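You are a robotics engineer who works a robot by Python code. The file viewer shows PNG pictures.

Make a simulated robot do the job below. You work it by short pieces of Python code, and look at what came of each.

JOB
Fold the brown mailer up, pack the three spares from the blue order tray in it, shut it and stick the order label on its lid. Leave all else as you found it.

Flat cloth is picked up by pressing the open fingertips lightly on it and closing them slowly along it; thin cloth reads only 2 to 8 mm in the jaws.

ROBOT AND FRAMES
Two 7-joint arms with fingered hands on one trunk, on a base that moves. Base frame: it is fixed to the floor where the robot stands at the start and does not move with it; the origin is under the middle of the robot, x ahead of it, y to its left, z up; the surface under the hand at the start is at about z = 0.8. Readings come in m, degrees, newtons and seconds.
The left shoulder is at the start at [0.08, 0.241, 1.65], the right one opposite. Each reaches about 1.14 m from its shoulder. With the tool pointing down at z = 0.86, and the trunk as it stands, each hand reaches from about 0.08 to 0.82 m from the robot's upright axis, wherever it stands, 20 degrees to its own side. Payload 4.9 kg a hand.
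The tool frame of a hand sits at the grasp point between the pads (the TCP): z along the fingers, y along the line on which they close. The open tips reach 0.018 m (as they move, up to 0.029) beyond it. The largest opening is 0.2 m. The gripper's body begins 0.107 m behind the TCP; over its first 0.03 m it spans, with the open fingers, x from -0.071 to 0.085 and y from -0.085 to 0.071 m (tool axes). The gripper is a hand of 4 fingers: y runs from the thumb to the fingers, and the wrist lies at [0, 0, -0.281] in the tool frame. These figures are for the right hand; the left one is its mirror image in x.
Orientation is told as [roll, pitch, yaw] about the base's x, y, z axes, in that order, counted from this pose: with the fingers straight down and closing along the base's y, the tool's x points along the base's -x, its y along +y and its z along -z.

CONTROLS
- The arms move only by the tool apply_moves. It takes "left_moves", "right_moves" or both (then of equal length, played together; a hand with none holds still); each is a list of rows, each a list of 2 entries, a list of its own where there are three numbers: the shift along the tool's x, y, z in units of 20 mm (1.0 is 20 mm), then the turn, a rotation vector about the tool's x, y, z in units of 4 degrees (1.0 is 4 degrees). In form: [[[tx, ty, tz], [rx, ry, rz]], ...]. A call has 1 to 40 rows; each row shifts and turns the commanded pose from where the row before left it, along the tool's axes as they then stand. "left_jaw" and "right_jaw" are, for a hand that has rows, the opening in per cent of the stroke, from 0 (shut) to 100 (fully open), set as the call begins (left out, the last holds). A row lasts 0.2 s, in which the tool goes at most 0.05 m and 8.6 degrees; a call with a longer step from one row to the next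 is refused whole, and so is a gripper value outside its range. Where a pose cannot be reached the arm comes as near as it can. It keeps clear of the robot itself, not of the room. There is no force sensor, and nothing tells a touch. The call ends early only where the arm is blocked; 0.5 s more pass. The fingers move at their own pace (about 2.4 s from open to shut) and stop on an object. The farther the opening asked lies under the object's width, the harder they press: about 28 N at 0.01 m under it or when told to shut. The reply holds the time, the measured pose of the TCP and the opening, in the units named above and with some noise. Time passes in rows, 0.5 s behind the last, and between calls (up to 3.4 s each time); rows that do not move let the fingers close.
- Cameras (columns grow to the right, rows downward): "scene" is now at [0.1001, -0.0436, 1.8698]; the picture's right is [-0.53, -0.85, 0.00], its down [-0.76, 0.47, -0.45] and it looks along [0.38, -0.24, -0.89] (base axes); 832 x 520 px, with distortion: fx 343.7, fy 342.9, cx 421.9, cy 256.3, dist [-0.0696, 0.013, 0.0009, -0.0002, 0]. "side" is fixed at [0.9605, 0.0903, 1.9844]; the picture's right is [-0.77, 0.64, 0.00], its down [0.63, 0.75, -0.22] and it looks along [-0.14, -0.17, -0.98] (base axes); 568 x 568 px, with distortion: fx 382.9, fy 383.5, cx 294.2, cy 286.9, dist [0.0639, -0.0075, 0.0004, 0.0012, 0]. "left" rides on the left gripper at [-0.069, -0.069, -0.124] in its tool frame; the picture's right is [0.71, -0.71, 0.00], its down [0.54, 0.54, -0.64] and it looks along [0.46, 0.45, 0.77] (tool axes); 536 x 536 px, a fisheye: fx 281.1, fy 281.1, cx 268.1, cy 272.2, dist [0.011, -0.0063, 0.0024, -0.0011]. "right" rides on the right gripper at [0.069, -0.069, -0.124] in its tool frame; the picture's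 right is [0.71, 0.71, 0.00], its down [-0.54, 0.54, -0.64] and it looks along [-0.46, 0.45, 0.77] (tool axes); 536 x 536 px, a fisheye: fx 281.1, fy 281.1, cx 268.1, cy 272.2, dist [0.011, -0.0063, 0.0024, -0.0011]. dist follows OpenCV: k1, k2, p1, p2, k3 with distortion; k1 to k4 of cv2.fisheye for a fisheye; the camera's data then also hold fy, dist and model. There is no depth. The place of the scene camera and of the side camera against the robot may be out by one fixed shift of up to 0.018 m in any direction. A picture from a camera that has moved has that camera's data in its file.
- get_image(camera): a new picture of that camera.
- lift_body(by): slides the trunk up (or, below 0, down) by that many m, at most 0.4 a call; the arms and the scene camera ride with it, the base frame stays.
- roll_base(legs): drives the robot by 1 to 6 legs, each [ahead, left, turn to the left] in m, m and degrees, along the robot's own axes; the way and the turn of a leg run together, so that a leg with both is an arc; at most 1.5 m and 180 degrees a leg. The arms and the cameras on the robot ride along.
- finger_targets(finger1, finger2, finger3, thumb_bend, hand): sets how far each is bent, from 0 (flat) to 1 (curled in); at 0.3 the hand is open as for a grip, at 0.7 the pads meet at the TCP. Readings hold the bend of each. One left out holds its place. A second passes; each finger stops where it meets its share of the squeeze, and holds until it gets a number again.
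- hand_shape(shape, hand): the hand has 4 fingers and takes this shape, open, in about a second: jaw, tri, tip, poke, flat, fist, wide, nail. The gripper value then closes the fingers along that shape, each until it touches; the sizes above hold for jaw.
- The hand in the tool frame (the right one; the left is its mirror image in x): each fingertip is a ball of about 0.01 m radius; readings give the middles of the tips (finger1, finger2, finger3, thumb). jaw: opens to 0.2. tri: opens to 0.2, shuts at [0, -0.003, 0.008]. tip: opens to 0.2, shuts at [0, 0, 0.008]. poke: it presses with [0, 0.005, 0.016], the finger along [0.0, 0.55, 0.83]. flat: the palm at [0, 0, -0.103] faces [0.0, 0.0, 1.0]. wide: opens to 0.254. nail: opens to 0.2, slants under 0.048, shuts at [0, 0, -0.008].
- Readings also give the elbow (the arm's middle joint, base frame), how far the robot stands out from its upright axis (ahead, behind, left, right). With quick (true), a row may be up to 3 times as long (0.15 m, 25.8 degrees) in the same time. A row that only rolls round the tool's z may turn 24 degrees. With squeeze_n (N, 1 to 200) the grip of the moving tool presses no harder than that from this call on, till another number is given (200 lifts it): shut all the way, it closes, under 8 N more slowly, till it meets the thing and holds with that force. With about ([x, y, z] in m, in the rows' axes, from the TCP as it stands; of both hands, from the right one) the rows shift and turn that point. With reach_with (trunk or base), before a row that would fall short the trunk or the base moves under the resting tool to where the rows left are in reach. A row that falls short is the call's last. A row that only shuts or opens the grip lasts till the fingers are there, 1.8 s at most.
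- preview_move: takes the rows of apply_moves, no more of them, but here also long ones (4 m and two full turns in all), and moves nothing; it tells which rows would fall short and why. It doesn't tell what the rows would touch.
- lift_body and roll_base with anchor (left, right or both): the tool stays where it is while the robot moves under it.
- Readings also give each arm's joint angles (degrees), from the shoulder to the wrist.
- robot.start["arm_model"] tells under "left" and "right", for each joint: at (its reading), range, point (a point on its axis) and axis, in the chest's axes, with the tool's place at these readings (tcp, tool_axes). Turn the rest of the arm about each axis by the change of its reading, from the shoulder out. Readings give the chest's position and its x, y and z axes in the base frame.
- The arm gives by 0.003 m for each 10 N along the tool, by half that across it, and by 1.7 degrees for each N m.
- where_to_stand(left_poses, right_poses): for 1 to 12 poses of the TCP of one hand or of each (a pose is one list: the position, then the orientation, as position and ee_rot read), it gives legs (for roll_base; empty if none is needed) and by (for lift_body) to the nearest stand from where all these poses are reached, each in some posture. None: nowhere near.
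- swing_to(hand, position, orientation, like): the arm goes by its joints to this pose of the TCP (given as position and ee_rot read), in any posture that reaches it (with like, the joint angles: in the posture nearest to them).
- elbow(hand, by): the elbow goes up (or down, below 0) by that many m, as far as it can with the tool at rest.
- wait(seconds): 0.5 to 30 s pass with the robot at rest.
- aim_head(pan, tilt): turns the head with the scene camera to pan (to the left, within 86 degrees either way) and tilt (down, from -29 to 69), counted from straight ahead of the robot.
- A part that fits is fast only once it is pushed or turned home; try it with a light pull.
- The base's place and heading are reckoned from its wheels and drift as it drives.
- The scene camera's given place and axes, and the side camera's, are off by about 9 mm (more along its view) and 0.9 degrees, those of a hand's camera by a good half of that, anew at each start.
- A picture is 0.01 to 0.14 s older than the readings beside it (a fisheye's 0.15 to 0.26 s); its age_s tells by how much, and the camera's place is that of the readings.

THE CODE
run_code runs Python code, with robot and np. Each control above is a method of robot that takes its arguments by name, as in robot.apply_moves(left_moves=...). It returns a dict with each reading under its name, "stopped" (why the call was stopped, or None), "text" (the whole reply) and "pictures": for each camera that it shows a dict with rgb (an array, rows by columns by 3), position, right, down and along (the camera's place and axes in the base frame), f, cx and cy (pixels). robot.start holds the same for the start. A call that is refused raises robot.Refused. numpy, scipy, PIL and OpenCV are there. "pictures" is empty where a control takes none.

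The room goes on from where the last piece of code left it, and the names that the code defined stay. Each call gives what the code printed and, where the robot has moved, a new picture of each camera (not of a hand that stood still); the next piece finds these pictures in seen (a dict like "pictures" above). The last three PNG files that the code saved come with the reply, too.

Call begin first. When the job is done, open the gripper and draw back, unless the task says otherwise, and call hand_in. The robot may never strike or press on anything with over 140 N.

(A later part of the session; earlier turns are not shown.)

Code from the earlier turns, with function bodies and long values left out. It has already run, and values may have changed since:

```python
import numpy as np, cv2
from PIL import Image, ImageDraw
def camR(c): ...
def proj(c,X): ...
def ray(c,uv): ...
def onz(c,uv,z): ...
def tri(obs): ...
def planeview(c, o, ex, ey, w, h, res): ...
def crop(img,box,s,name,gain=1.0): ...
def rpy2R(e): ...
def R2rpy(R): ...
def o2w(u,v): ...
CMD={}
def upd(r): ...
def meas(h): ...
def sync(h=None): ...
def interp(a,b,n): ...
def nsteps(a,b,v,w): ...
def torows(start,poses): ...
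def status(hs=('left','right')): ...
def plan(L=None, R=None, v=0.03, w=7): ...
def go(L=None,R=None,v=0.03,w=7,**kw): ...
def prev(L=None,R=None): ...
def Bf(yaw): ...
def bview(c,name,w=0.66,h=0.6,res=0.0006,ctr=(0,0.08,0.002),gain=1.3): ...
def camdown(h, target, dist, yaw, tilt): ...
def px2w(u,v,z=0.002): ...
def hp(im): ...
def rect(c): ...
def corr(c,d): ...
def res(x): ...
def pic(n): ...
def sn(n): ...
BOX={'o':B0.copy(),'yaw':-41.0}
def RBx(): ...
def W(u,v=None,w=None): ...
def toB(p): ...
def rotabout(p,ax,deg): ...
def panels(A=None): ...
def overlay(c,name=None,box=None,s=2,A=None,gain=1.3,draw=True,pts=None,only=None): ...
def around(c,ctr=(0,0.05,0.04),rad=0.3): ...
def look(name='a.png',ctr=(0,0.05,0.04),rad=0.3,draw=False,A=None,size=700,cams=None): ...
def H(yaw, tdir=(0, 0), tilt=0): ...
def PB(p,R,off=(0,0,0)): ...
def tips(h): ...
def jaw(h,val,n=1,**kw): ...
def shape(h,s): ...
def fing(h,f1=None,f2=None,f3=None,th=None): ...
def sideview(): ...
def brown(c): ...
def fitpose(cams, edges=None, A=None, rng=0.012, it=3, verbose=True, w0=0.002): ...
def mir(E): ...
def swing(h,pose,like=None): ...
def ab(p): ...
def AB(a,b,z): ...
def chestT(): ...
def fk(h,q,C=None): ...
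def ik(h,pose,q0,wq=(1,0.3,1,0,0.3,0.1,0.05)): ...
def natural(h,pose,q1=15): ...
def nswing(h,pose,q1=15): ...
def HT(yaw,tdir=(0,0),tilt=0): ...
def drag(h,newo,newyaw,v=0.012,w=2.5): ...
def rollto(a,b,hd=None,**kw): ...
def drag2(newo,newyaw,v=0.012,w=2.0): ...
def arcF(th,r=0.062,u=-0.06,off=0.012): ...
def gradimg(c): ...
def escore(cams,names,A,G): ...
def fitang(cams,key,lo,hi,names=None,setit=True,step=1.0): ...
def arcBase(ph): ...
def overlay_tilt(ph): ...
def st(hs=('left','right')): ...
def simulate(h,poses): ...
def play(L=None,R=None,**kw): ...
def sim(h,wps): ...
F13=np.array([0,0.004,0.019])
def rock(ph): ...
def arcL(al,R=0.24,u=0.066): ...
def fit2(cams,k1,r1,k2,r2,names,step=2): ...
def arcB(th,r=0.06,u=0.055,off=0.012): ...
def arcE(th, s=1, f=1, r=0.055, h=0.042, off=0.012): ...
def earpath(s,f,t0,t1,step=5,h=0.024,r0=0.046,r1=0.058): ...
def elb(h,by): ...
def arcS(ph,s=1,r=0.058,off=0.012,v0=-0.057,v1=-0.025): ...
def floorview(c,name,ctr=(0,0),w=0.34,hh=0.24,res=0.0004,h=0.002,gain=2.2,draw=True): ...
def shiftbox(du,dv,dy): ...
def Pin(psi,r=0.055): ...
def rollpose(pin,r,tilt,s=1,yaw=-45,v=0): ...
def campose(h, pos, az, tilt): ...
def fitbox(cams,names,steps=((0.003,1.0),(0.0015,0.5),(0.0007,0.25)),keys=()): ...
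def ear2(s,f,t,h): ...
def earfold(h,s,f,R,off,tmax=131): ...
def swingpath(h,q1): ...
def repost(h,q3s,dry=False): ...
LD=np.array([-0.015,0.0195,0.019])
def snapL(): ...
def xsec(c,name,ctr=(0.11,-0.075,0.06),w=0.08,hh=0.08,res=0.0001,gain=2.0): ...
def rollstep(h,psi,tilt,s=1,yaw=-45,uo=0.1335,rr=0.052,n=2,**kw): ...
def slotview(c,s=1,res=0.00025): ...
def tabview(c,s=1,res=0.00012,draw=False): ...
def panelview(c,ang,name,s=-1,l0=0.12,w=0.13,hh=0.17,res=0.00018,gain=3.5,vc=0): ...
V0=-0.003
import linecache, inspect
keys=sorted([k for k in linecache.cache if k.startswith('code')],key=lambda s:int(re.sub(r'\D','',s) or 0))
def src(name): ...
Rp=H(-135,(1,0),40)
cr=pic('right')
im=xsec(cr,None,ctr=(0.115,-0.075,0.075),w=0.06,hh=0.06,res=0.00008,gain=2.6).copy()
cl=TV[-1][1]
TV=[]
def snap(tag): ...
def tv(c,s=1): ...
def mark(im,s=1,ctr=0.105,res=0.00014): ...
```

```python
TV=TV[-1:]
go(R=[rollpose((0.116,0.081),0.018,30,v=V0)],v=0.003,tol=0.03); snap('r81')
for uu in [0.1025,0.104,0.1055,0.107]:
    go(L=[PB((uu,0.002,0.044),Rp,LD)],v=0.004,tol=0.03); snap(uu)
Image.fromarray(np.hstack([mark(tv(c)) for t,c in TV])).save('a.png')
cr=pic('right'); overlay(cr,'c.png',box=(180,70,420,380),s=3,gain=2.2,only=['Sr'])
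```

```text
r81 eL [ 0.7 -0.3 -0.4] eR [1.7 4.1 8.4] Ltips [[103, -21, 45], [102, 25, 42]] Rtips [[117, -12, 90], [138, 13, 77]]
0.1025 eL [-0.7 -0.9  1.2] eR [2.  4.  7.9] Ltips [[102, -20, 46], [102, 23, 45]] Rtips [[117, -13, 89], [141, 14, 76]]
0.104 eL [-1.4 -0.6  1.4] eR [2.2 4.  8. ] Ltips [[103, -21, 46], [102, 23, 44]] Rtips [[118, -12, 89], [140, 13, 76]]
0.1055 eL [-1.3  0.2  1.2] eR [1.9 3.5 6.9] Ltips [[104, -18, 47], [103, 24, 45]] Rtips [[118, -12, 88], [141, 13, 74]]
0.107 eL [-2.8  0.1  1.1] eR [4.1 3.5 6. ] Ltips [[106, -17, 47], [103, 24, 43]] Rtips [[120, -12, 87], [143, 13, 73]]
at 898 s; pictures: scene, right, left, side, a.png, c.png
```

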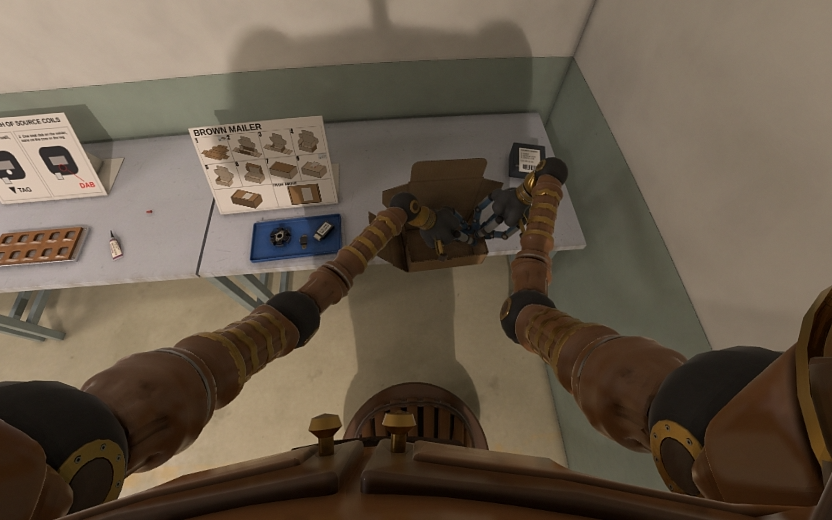

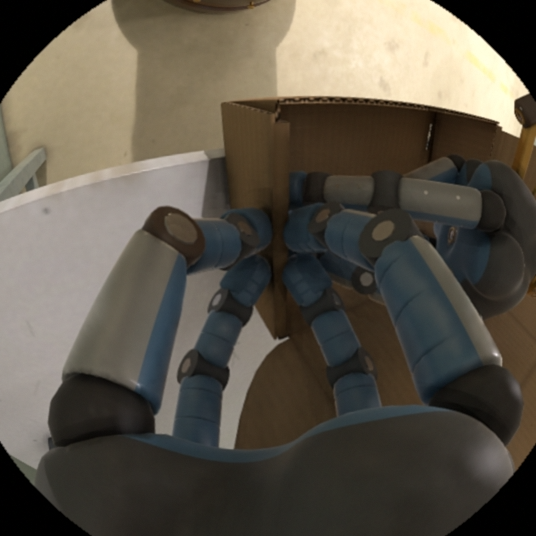

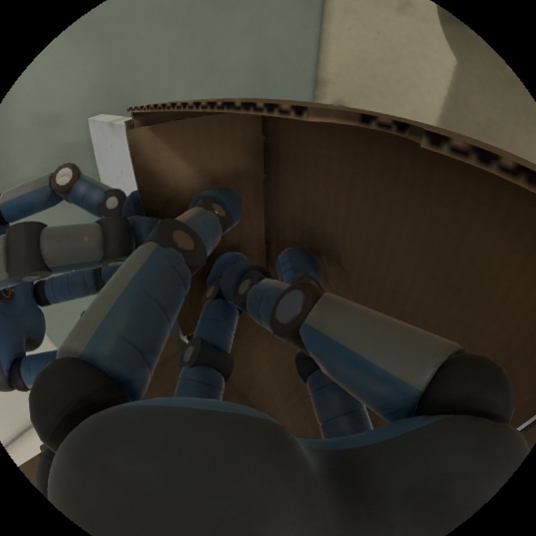

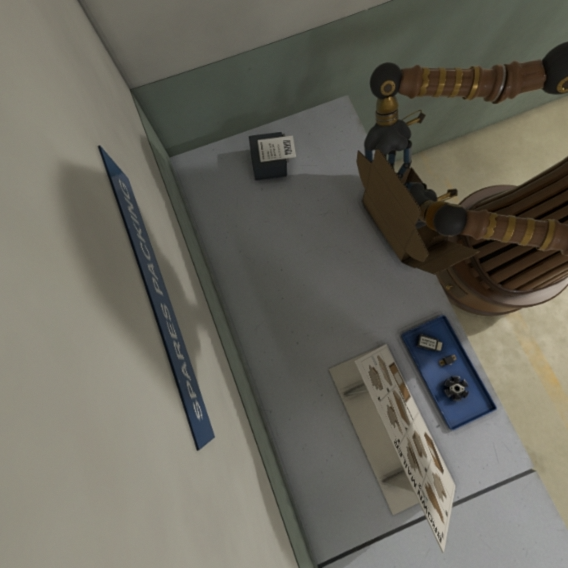

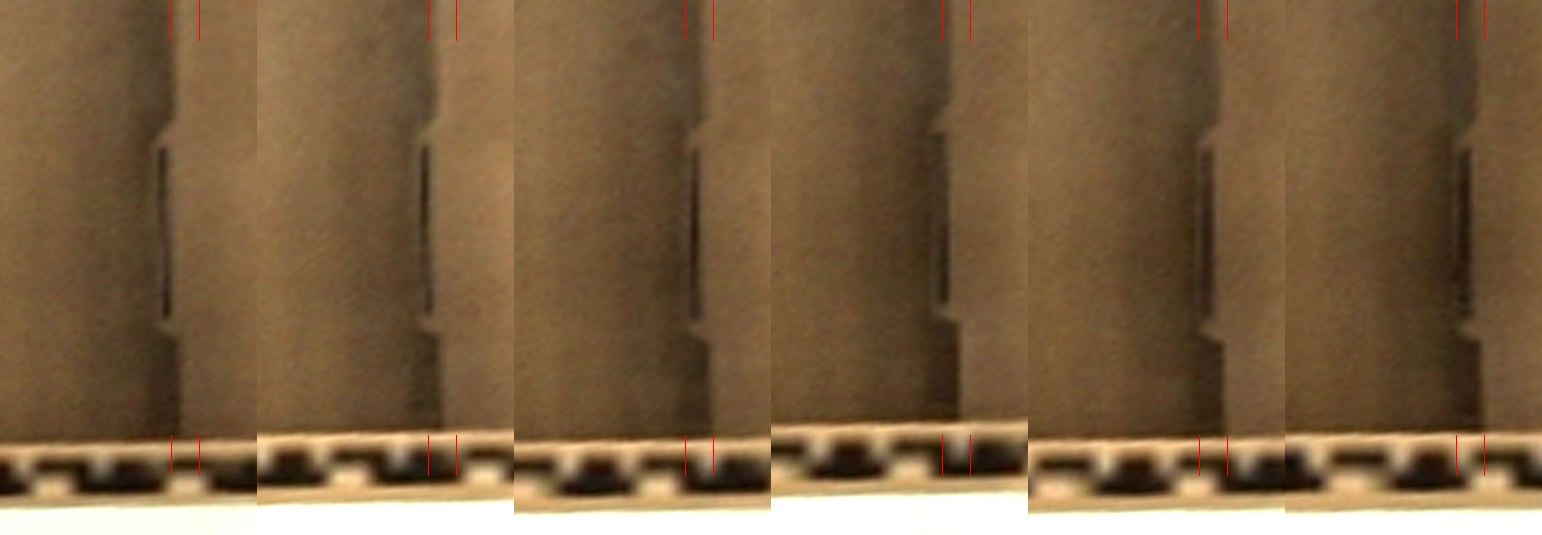

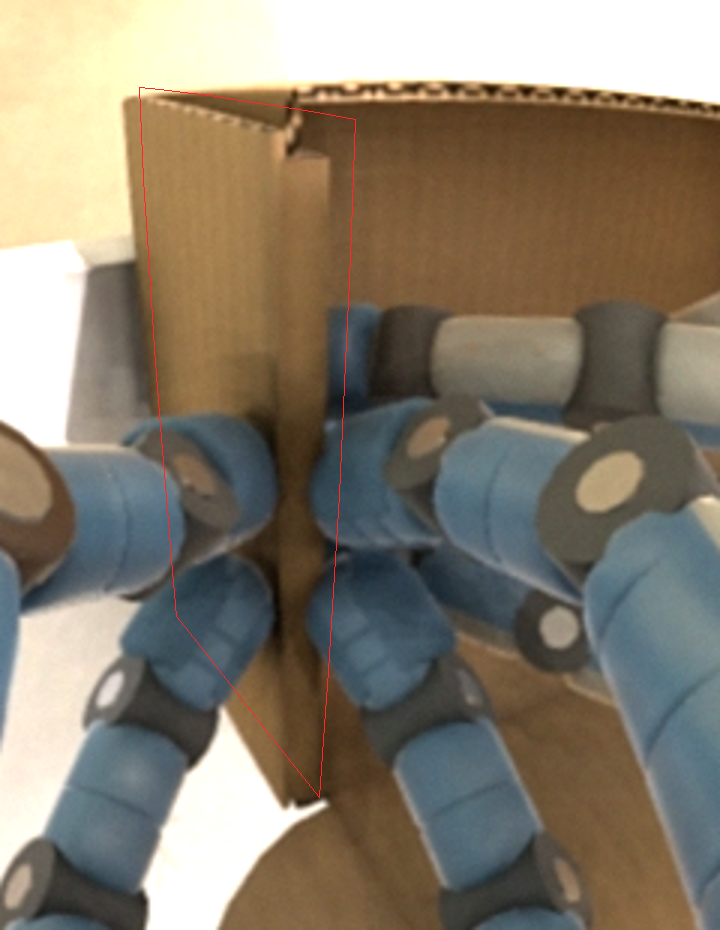

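```python
cl=TV[-1][1]
print(src('tri'))
def zoom(c,ctr,rad=30,s=12,gain=2.6):
    x,y=ctr; im=np.clip(c['rgb'].astype(float)*gain,0,255).astype(np.uint8)
    z=np.array(Image.fromarray(im).crop((x-rad,y-rad,x+rad,y+rad)).resize((2*rad*s,2*rad*s),Image.BICUBIC)).copy()
    for k in range(-rad,rad+1):
        if (x+k)%10==0: X=int((k+rad+0.5)*s); cv2.line(z,(X,0),(X,10),(255,0,0),1); cv2.putText(z,str(x+k),(X-14,24),0,0.45,(255,0,0))
        if (y+k)%10==0: Y=int((k+rad+0.5)*s); cv2.line(z,(0,Y),(10,Y),(255,0,0),1); cv2.putText(z,str(y+k),(12,Y+4),0,0.45,(255,0,0))
    return z
Image.fromarray(np.hstack([zoom(cl,(140,120)),zoom(cr,(280,115))])).save('a.png')
Image.fromarray(np.hstack([zoom(cl,(265,160),gain=3.5),zoom(cr,(235,115))])).save('b.png')
```

```text
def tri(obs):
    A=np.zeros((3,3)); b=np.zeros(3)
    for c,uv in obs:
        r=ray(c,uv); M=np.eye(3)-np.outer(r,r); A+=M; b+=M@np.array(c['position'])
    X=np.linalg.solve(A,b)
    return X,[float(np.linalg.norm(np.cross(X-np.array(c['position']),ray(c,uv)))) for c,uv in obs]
at 898 s; pictures: a.png, b.png
```

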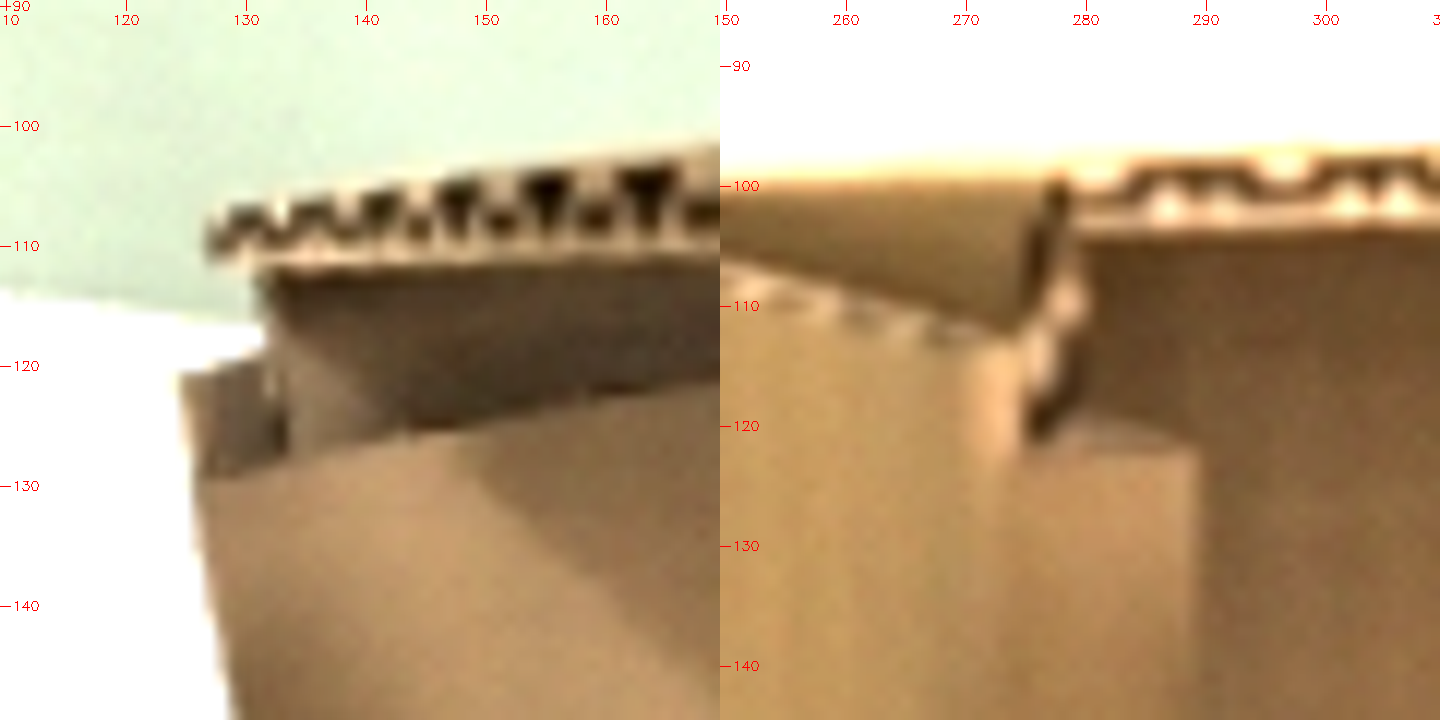

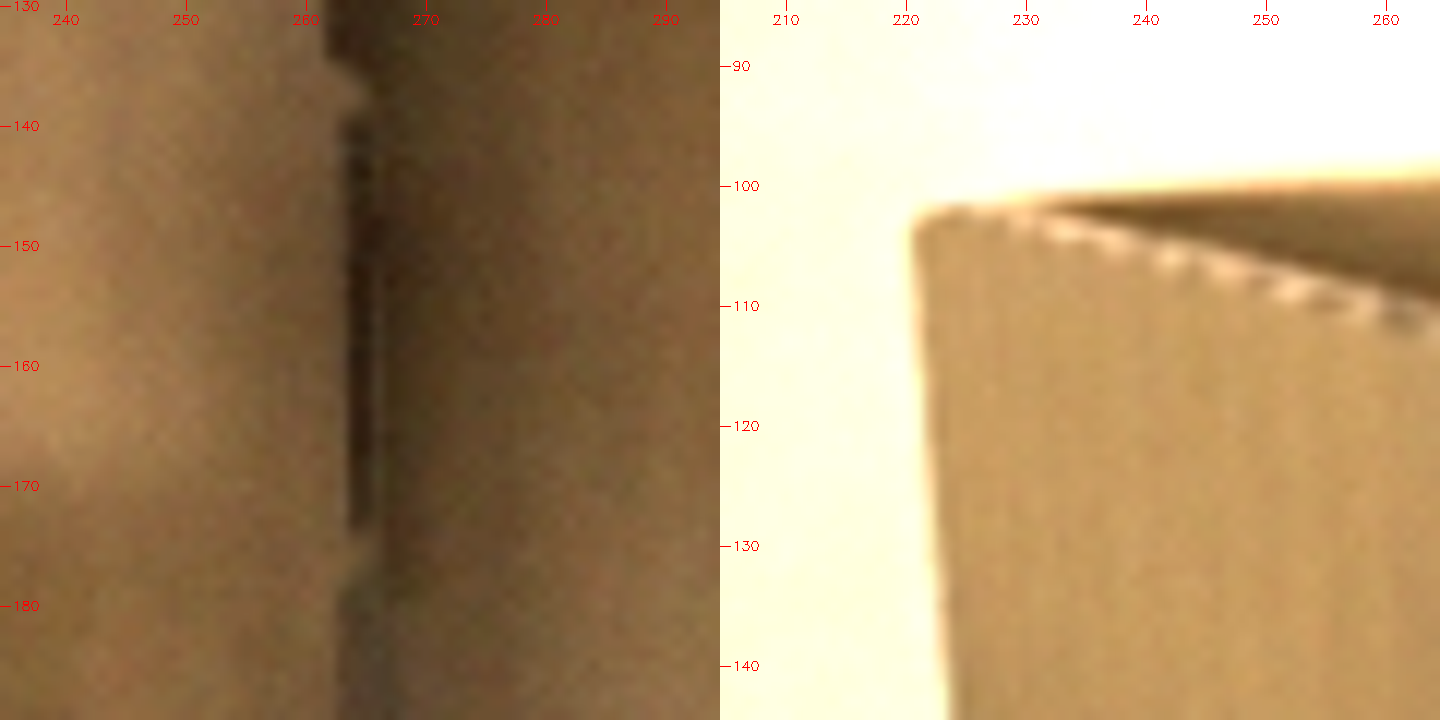

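```python
for n,a,b in [('spine inner corner',(125.8,129.5),(289.0,122.3)),('wall top front',(124.5,120.5),(273,113)),('front wall top right',(127,109),(278,101.5))]:
    X,e=tri([(cl,a),(cr,b)]); print(n,np.round(toB(X)*1000,1),np.round(np.array(e)*1000,1))
print('wall bottom front',np.round(toB(onz(cr,(221,103),0.8015))*1000,1))
for uv in [(263,160),(266.5,160),(262,134),(263,180)]:
    print(uv,np.round(toB(onz(cl,uv,0.803))*1000,1))
print(np.round(tips('right')*1000,1))
print(toB(np.array(cl['position'])))
# project tips in left picture
pts=[W(t) for t in tips('right')]+[W(t) for t in tips('left')]
overlay(cl,'a.png',box=(40,80,340,380),s=3.4,gain=2.6,only=['base','slotr1','slotr-1','Sr'],pts=pts)
overlay(cr,'b.png',box=(180,70,420,380),s=3.4,gain=2.2,only=['Sr'],pts=pts)
```

```text
spine inner corner [126.  -74.1  84.4] [0.8 0.8]
wall top front [132.5 -78.2  81.6] [0.5 0.5]
front wall top right [129.4 -83.5  80.7] [0.8 0.8]
wall bottom front [124.9 -76.4   1.5]
(263, 160) [112.5 -38.3   3. ]
(266.5, 160) [109.5 -38.9   3. ]
(262, 134) [113.1 -55.8   3. ]
(263, 180) [112.6 -24.1   3. ]
[[120.4 -12.4  86.7]
 [119.7  13.9  87.3]
 [143.4  13.1  73.4]
 [141.8 -12.2  73.3]]
[-0.00497608 -0.09372327  0.13759673]
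at 898 s; pictures: a.png, b.png
```

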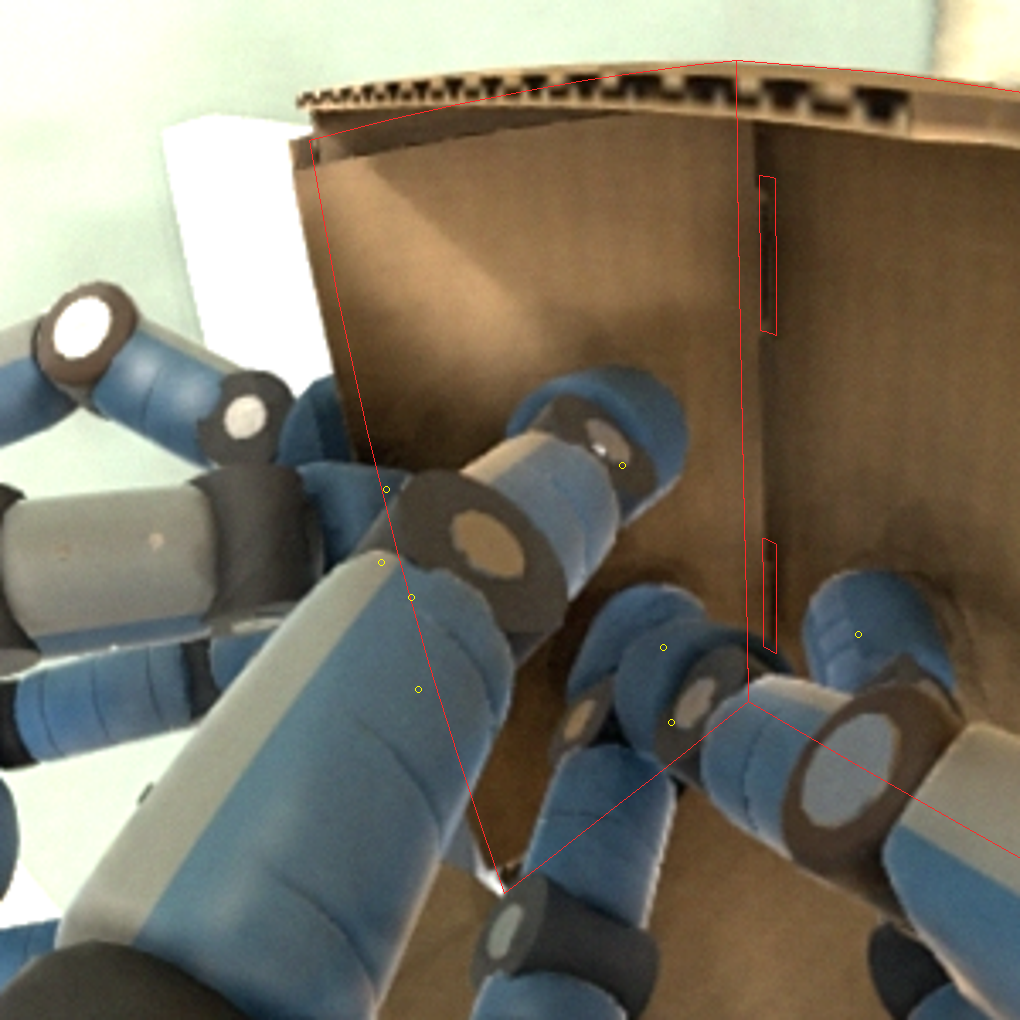

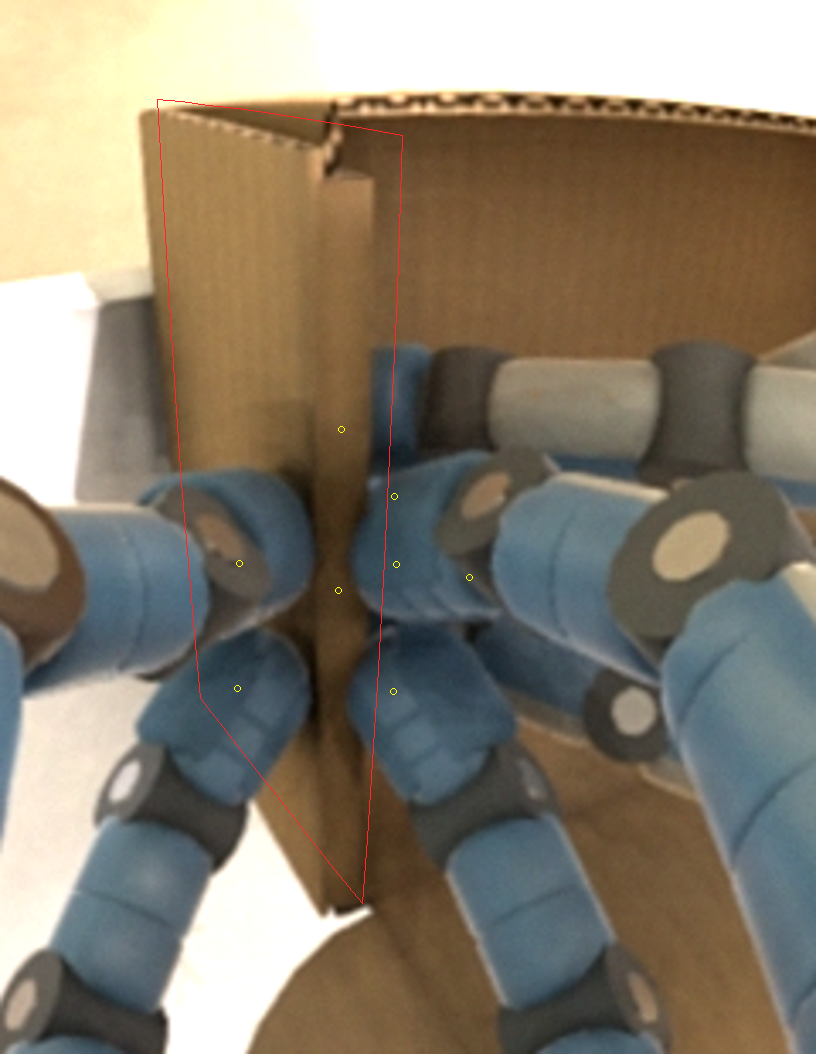

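```python
go(L=[PB((0.094,0.002,0.044),Rp,LD)],R=[rollpose((0.1145,0.090),0.018,30,v=V0)],v=0.002,tol=0.03); snap('ease')
go(L=[PB((0.088,0.002,0.046),Rp,LD)],R=[rollpose((0.1145,0.100),0.018,30,v=V0)],v=0.003,tol=0.03); snap('ease2')
go(L=[PB((0.04,0.002,0.050),Rp,LD)],v=0.008,tol=0.03); snap('back')
cl=TV[-1][1]; cr=pic('right')
floorview(cl,'a.png',gain=2.5)
Image.fromarray(np.hstack([zoom(cr,(235,115)),zoom(cr,(280,115))])).save('b.png')
overlay(cr,'c.png',box=(180,70,420,380),s=3,gain=2.2,only=['Sr'])
```

```text
ease eL [ 1.4 -0.3  1.3] eR [1.2 1.4 0.9] Ltips [[97, -21, 46], [95, 25, 45]] Rtips [[116, -15, 91], [138, 12, 76]]
ease2 eL [-0.4 -0.4  1.2] eR [1.2 1.3 0.9] Ltips [[89, -21, 48], [91, 28, 47]] Rtips [[119, -14, 101], [136, 12, 89]]
back eL [ 1.5  0.2 -0.9] eR [1.  1.1 0.9] Ltips [[43, -20, 50], [42, 26, 49]] Rtips [[116, -14, 101], [136, 10, 90]]
at 903 s; pictures: scene, right, left, side, a.png, b.png, c.png
```

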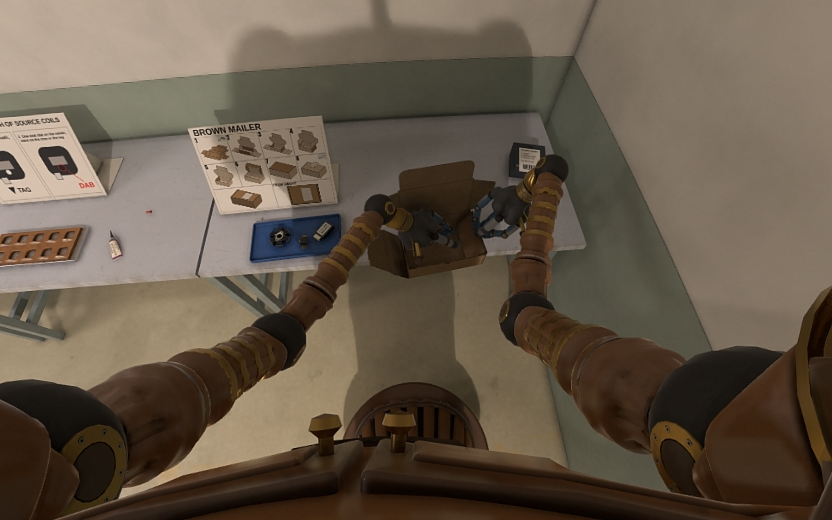

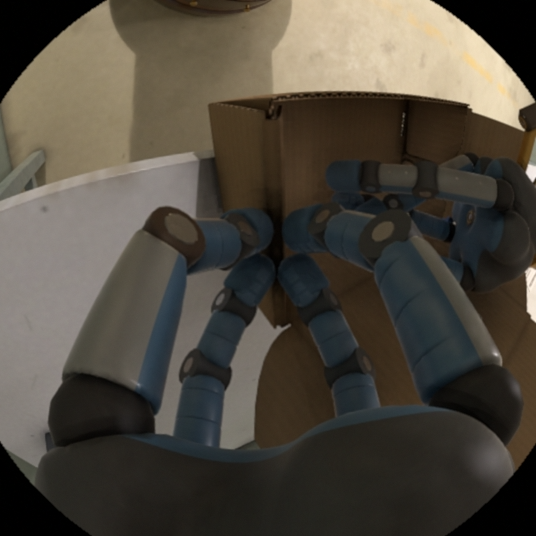

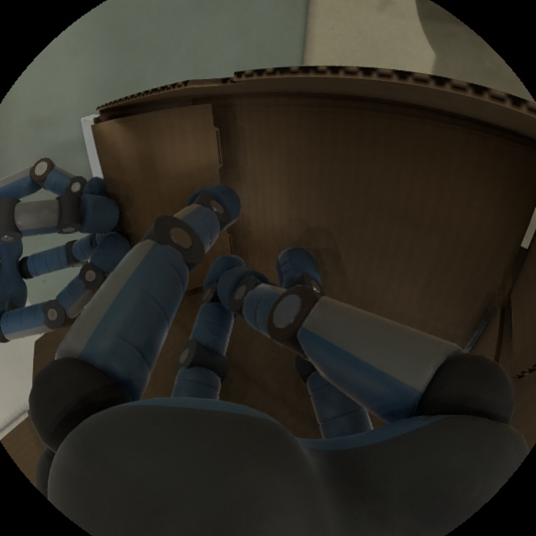

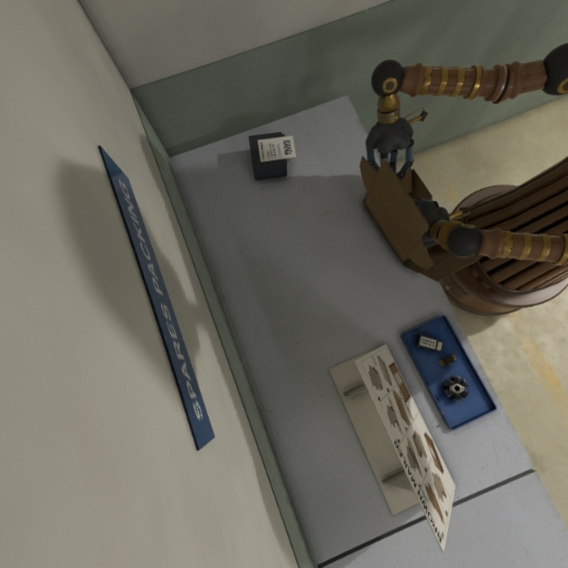

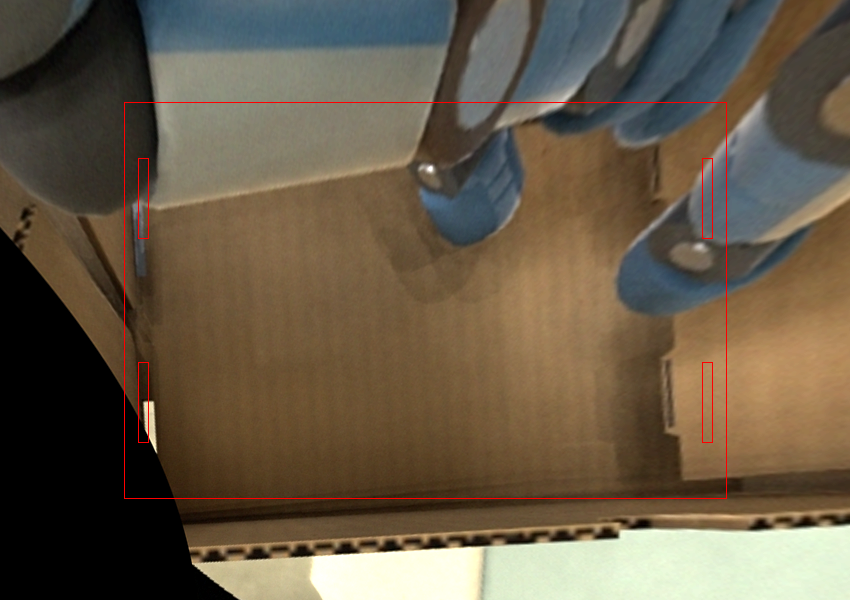

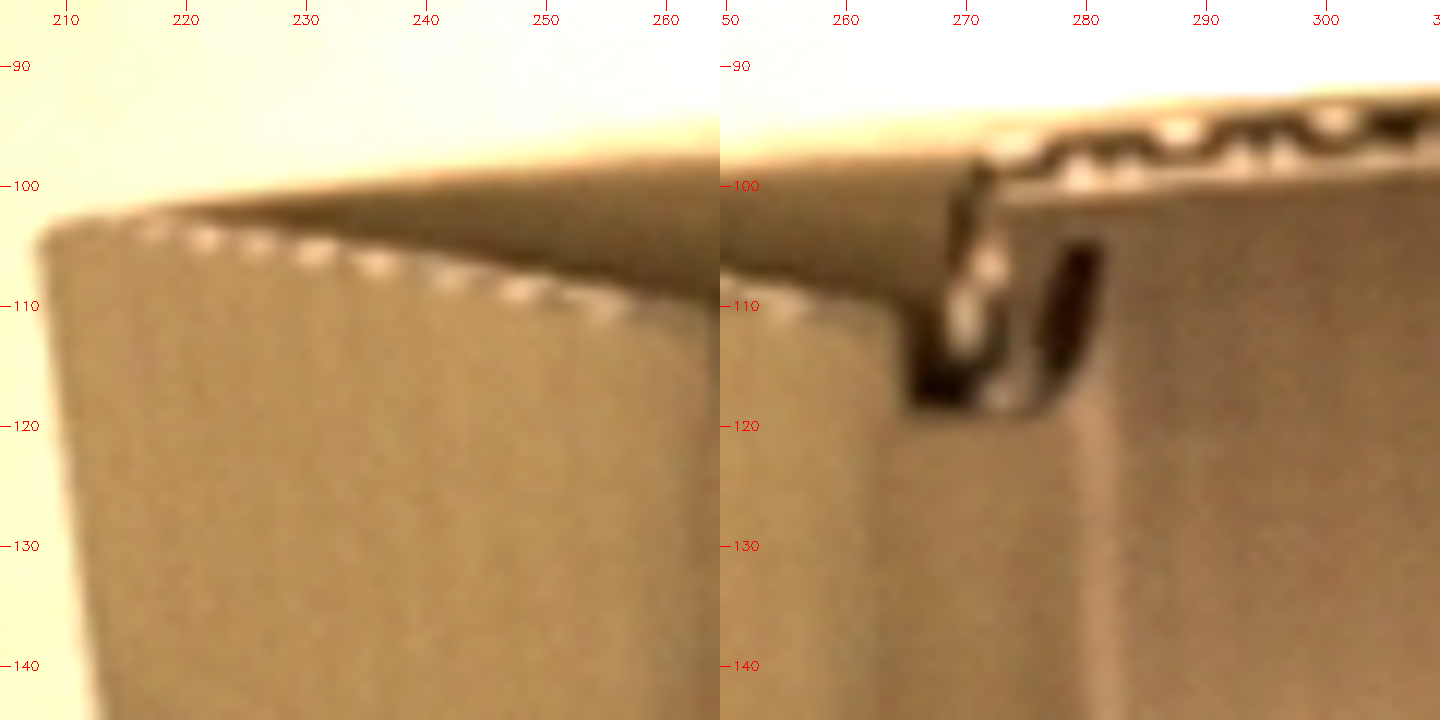

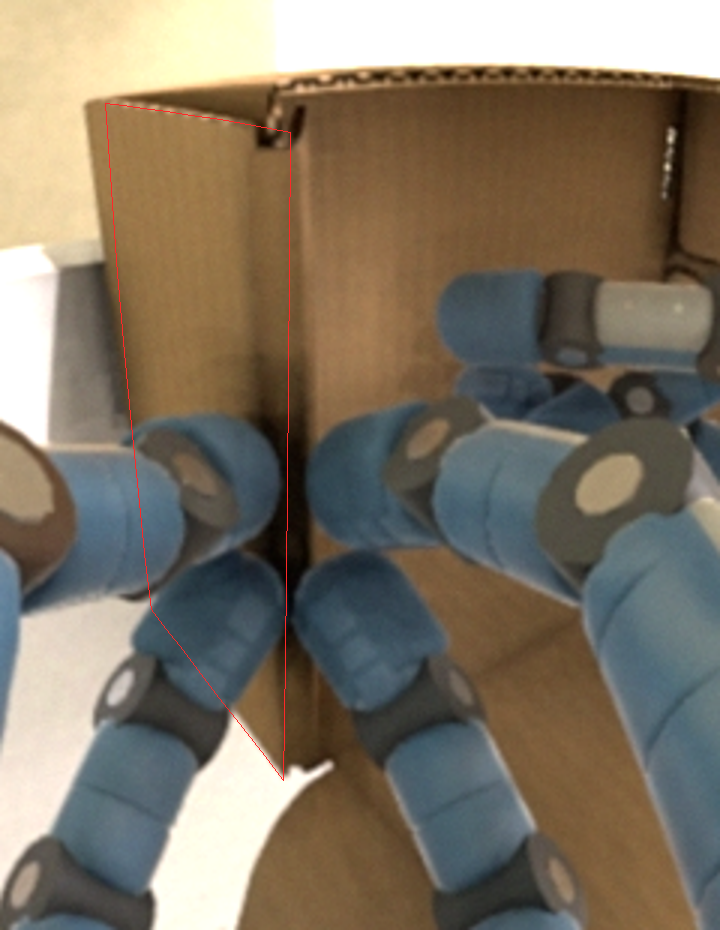

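```python
shiftbox(0.002,-0.009,3.6)
floorview(cl,'a.png',gain=2.5)
overlay(cr,'c.png',box=(180,70,420,380),s=3,gain=2.2,only=['Sr'])
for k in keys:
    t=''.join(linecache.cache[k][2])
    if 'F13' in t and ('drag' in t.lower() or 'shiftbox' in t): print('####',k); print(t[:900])
print(F13)
```

```text
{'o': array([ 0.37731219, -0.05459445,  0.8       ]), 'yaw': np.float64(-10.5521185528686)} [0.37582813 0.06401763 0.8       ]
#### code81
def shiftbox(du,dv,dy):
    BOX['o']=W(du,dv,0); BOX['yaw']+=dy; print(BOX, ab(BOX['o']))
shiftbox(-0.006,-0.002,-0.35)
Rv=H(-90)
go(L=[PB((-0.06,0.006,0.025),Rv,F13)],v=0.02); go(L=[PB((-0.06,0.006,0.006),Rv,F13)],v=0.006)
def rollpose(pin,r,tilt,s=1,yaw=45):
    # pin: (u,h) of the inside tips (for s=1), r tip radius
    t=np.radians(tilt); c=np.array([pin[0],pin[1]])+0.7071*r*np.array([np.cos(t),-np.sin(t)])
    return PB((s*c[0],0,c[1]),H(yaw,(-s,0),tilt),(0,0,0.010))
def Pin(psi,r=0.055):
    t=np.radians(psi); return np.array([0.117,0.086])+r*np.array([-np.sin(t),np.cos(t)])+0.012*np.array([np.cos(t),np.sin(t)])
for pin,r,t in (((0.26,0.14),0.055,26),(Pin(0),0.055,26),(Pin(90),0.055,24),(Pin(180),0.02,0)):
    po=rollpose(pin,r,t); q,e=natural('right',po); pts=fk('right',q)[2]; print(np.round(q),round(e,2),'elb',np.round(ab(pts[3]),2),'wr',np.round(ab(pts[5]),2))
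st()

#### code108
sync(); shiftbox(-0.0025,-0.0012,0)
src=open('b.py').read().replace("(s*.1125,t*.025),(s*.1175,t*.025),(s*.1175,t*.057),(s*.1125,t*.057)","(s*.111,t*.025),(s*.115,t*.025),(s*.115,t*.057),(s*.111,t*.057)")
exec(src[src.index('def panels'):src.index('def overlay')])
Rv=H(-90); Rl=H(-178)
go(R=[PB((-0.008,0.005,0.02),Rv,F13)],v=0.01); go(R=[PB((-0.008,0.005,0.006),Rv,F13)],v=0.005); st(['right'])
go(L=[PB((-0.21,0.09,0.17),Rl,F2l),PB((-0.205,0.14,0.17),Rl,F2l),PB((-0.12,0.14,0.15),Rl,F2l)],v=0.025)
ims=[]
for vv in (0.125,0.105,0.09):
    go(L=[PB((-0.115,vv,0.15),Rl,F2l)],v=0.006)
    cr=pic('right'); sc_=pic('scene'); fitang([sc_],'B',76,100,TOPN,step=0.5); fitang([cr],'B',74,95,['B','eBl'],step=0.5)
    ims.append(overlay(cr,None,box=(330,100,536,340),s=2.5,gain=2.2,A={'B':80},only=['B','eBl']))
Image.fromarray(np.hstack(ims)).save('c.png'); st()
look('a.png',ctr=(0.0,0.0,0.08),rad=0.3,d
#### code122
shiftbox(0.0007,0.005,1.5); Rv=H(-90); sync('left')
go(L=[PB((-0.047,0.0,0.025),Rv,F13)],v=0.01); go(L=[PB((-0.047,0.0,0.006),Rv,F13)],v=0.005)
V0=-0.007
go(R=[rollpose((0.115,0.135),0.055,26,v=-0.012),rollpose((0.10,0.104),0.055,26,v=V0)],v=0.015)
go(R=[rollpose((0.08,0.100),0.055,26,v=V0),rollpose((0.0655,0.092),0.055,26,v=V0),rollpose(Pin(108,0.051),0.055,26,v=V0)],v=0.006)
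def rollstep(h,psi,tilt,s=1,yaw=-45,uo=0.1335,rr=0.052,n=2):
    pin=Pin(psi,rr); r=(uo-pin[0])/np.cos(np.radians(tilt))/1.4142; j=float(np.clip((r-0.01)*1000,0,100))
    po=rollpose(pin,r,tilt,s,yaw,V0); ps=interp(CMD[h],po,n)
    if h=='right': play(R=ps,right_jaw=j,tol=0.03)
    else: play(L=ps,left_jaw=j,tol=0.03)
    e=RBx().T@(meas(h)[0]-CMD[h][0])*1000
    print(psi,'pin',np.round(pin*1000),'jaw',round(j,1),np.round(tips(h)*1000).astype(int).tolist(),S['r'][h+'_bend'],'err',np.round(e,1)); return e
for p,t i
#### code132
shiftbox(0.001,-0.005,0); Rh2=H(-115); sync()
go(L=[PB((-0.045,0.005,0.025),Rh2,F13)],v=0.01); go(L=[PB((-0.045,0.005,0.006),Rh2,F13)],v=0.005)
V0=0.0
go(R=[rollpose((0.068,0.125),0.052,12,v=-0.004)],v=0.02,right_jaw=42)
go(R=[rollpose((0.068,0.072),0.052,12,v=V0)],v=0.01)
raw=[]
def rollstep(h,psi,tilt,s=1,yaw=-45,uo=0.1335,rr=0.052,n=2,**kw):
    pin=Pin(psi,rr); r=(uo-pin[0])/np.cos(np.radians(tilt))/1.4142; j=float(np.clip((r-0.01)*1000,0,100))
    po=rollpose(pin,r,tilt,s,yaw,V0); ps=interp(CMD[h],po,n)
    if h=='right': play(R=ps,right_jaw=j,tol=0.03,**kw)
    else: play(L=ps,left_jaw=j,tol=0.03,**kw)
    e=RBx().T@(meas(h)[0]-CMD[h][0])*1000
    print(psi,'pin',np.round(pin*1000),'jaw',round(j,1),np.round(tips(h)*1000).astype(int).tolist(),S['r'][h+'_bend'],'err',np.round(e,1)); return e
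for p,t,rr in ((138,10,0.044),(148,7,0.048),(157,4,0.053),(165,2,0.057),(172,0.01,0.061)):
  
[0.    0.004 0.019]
at 903 s; pictures: a.png, c.png
```

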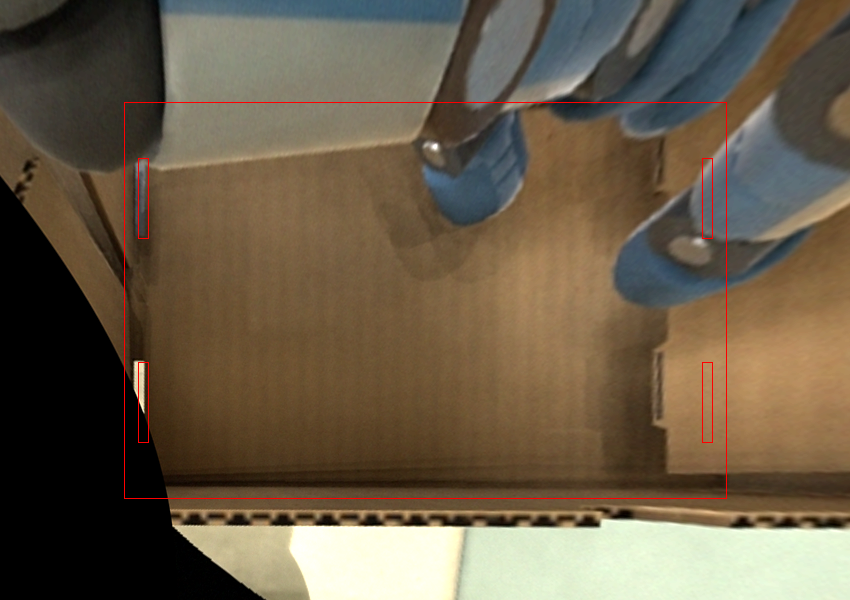

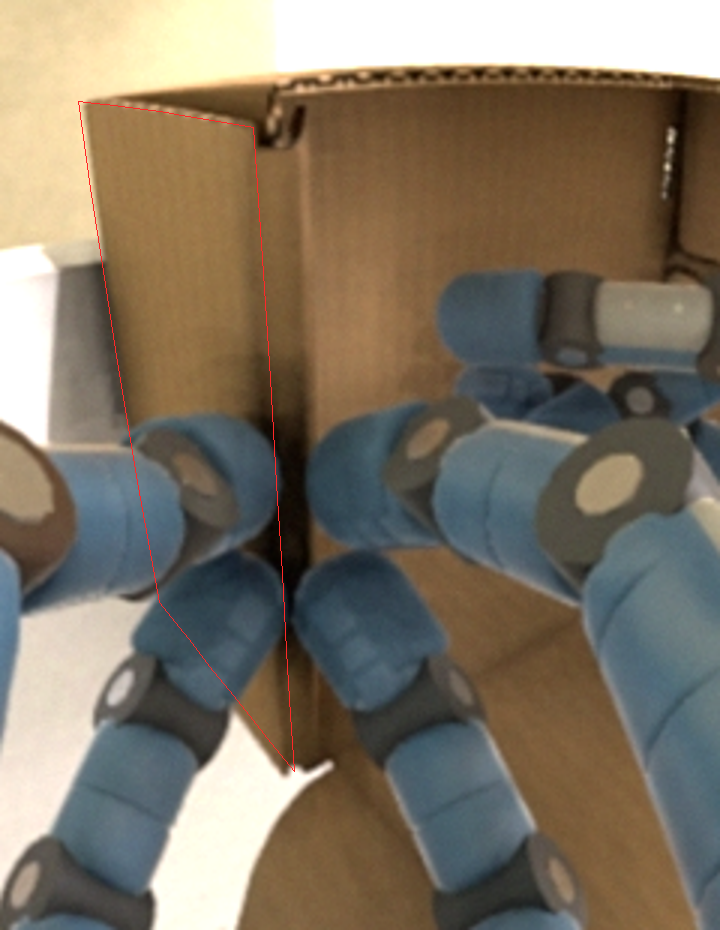

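```python
go(R=[rollpose((0.122,0.125),0.018,30,v=0.0),rollpose((0.20,0.15),0.018,25,v=-0.02)],v=0.02)
Rd=H(-115,(0,1),10)
go(L=[PB((0.0,0.005,0.04),H(-125,(1,0.3),20),F13),PB((0.0,0.018,0.028),Rd,F13)],v=0.015,w=5); st(['left'])
go(L=[PB((0.0,0.018,0.010),Rd,F13)],v=0.005); st(['left'])
old=dict(BOX)
o1=AB(0.46,0.10,0.8); ps=[]
for f in np.linspace(0.1,1,10):
    BOX['o']=old['o']+(o1-old['o'])*f; BOX['yaw']=old['yaw']+(-17.9-old['yaw'])*f
    ps.append(PB((0.0,0.018,0.010),H(-115,(0,1),10),F13))
play(L=ps,tol=0.03); st(['left'])
cl=pic('left'); floorview(cl,'b.png',gain=2.5); look('a.png',rad=0.3,draw=True)
```

```text
L tcpB [-0.0015  0.0109  0.0466] err [ 0.2 -0.2  0.5] [-0.1 -0.2  0.1] w 0.1953 q [ -8  30 -46  64  12 -81  34] elb ab [0.06 0.37 1.19]
   tips [[30, 5, 26], [13, 47, 33], [-22, 27, 32], [10, 35, 60]] [0.57, 0.55, 0.59, 0.76]
L tcpB [0.0016 0.0102 0.034 ] err [ 3.2 -0.9  5.9] [-0.3 -0.9  0. ] w 0.0 q [ -8  30 -46  62  13 -78  34] elb ab [0.06 0.37 1.19]
   tips [[31, 5, 14], [16, 47, 21], [-19, 26, 19], [13, 34, 48]] [0.58, 0.55, 0.59, 0.76]
L tcpB [0.0005 0.0123 0.0324] err [2.2 1.2 4.3] [-0.4 -0.9  0.2] w 0.1957 q [ -9  38 -44  47  20 -70  19] elb ab [0.12 0.36 1.23]
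   tips [[29, 10, 16], [14, 46, 20], [-20, 28, 17], [11, 35, 46]] [0.59, 0.57, 0.59, 0.76]
at 911 s; pictures: scene, right, left, side, b.png, a.png
```

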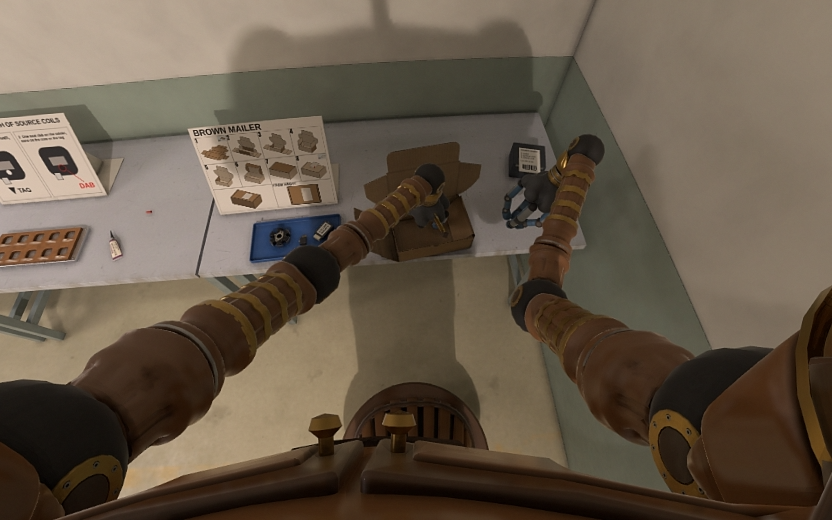

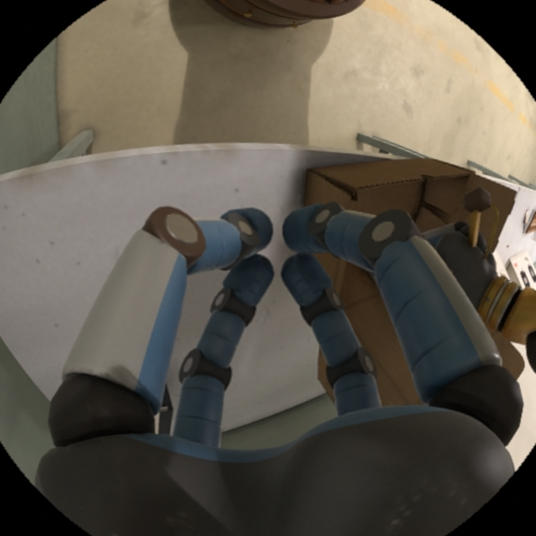

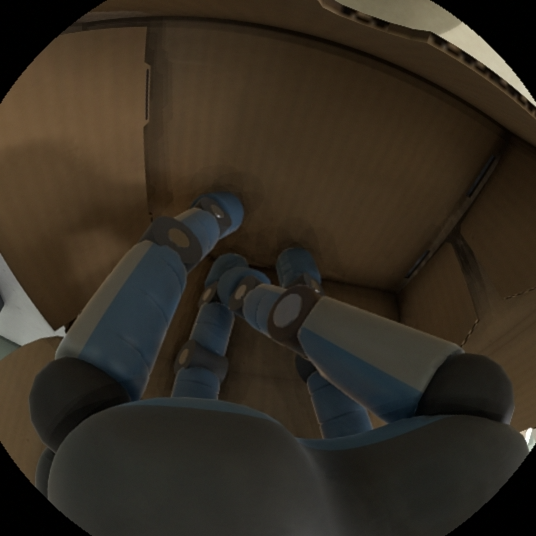

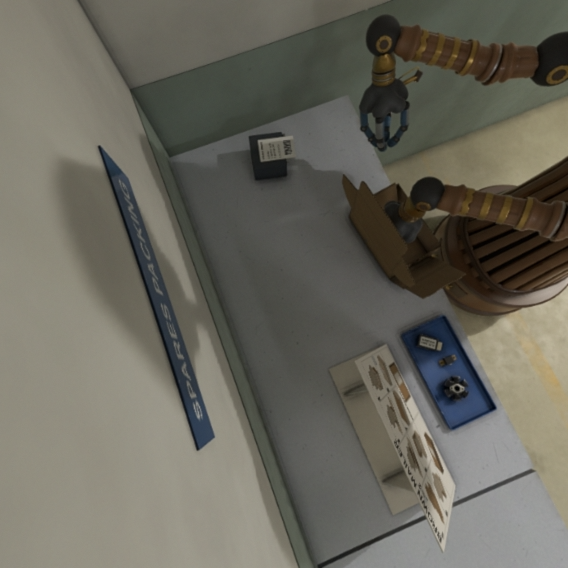

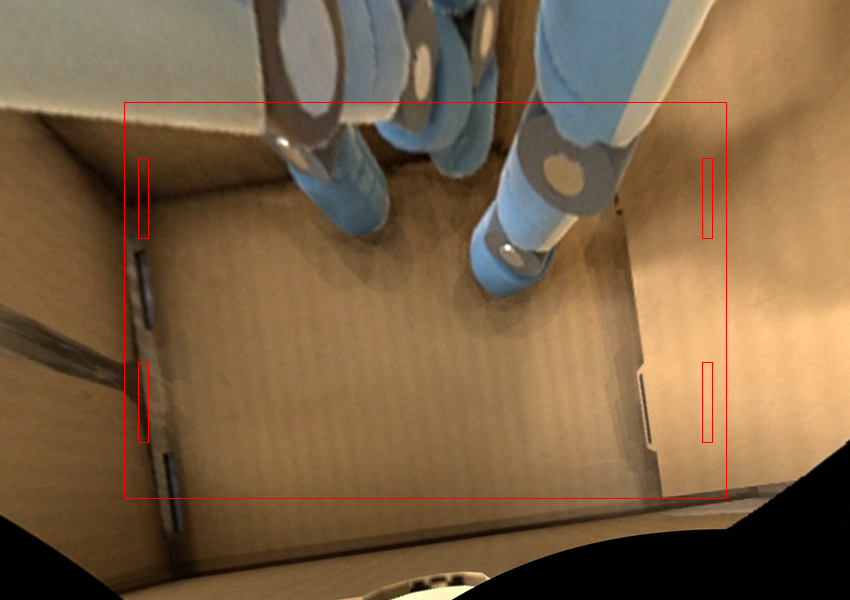

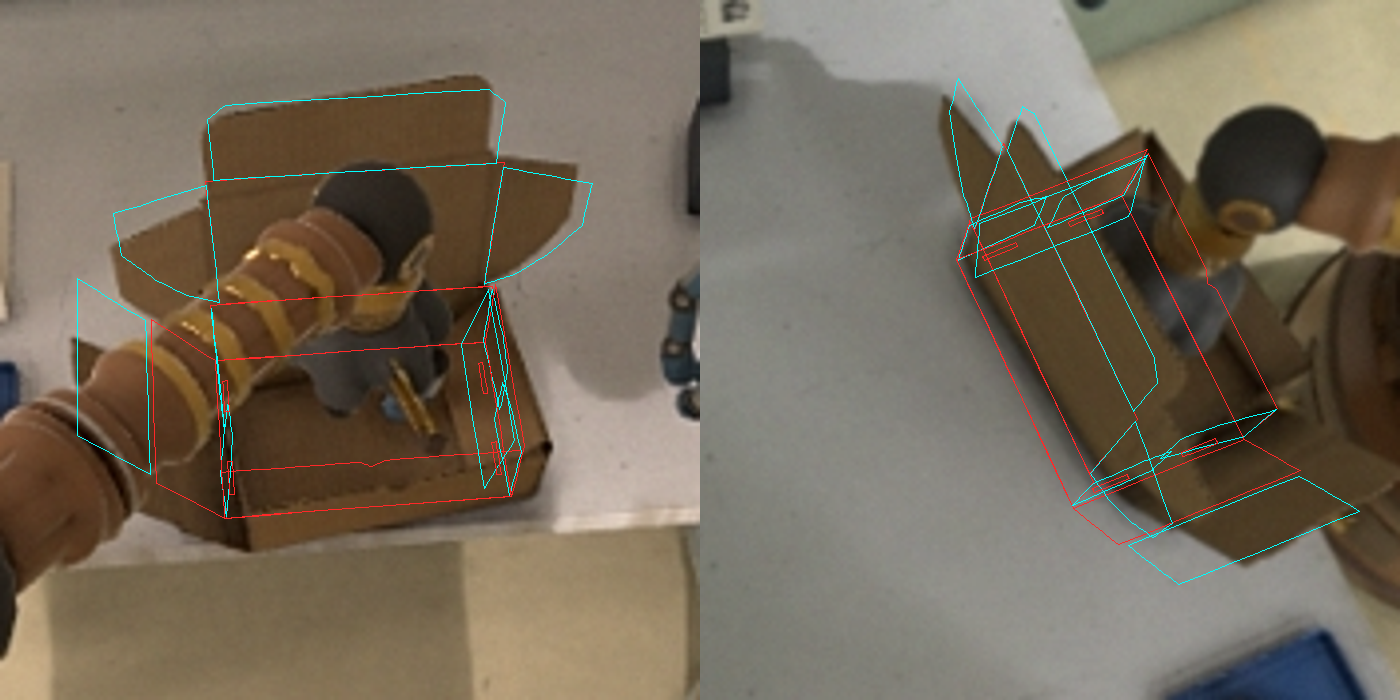

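```python
shiftbox(0.008,-0.022,8.0)
Rd=H(-115,(0,1),10)
p=toB(CMD['left'][0]); print(p)
go(L=[(CMD['left'][0]+RBx()@np.array([0,-0.012,0.014]),CMD['left'][1]),PB((0.0,0.005,0.04),H(-115,(0,1),5),F13)],v=0.01)
cl=pic('left'); sc_=pic('scene'); sd=pic('side')
floorview(cl,'b.png',gain=2.5); look('a.png',rad=0.3,draw=True)
```

```text
{'o': array([ 0.44507516, -0.04707551,  0.8       ]), 'yaw': np.float64(-9.899999999999999)} [0.438 0.092 0.8  ]
[-0.00498529  0.03415676  0.02808183]
at 913 s; pictures: scene, left, side, b.png, a.png
```

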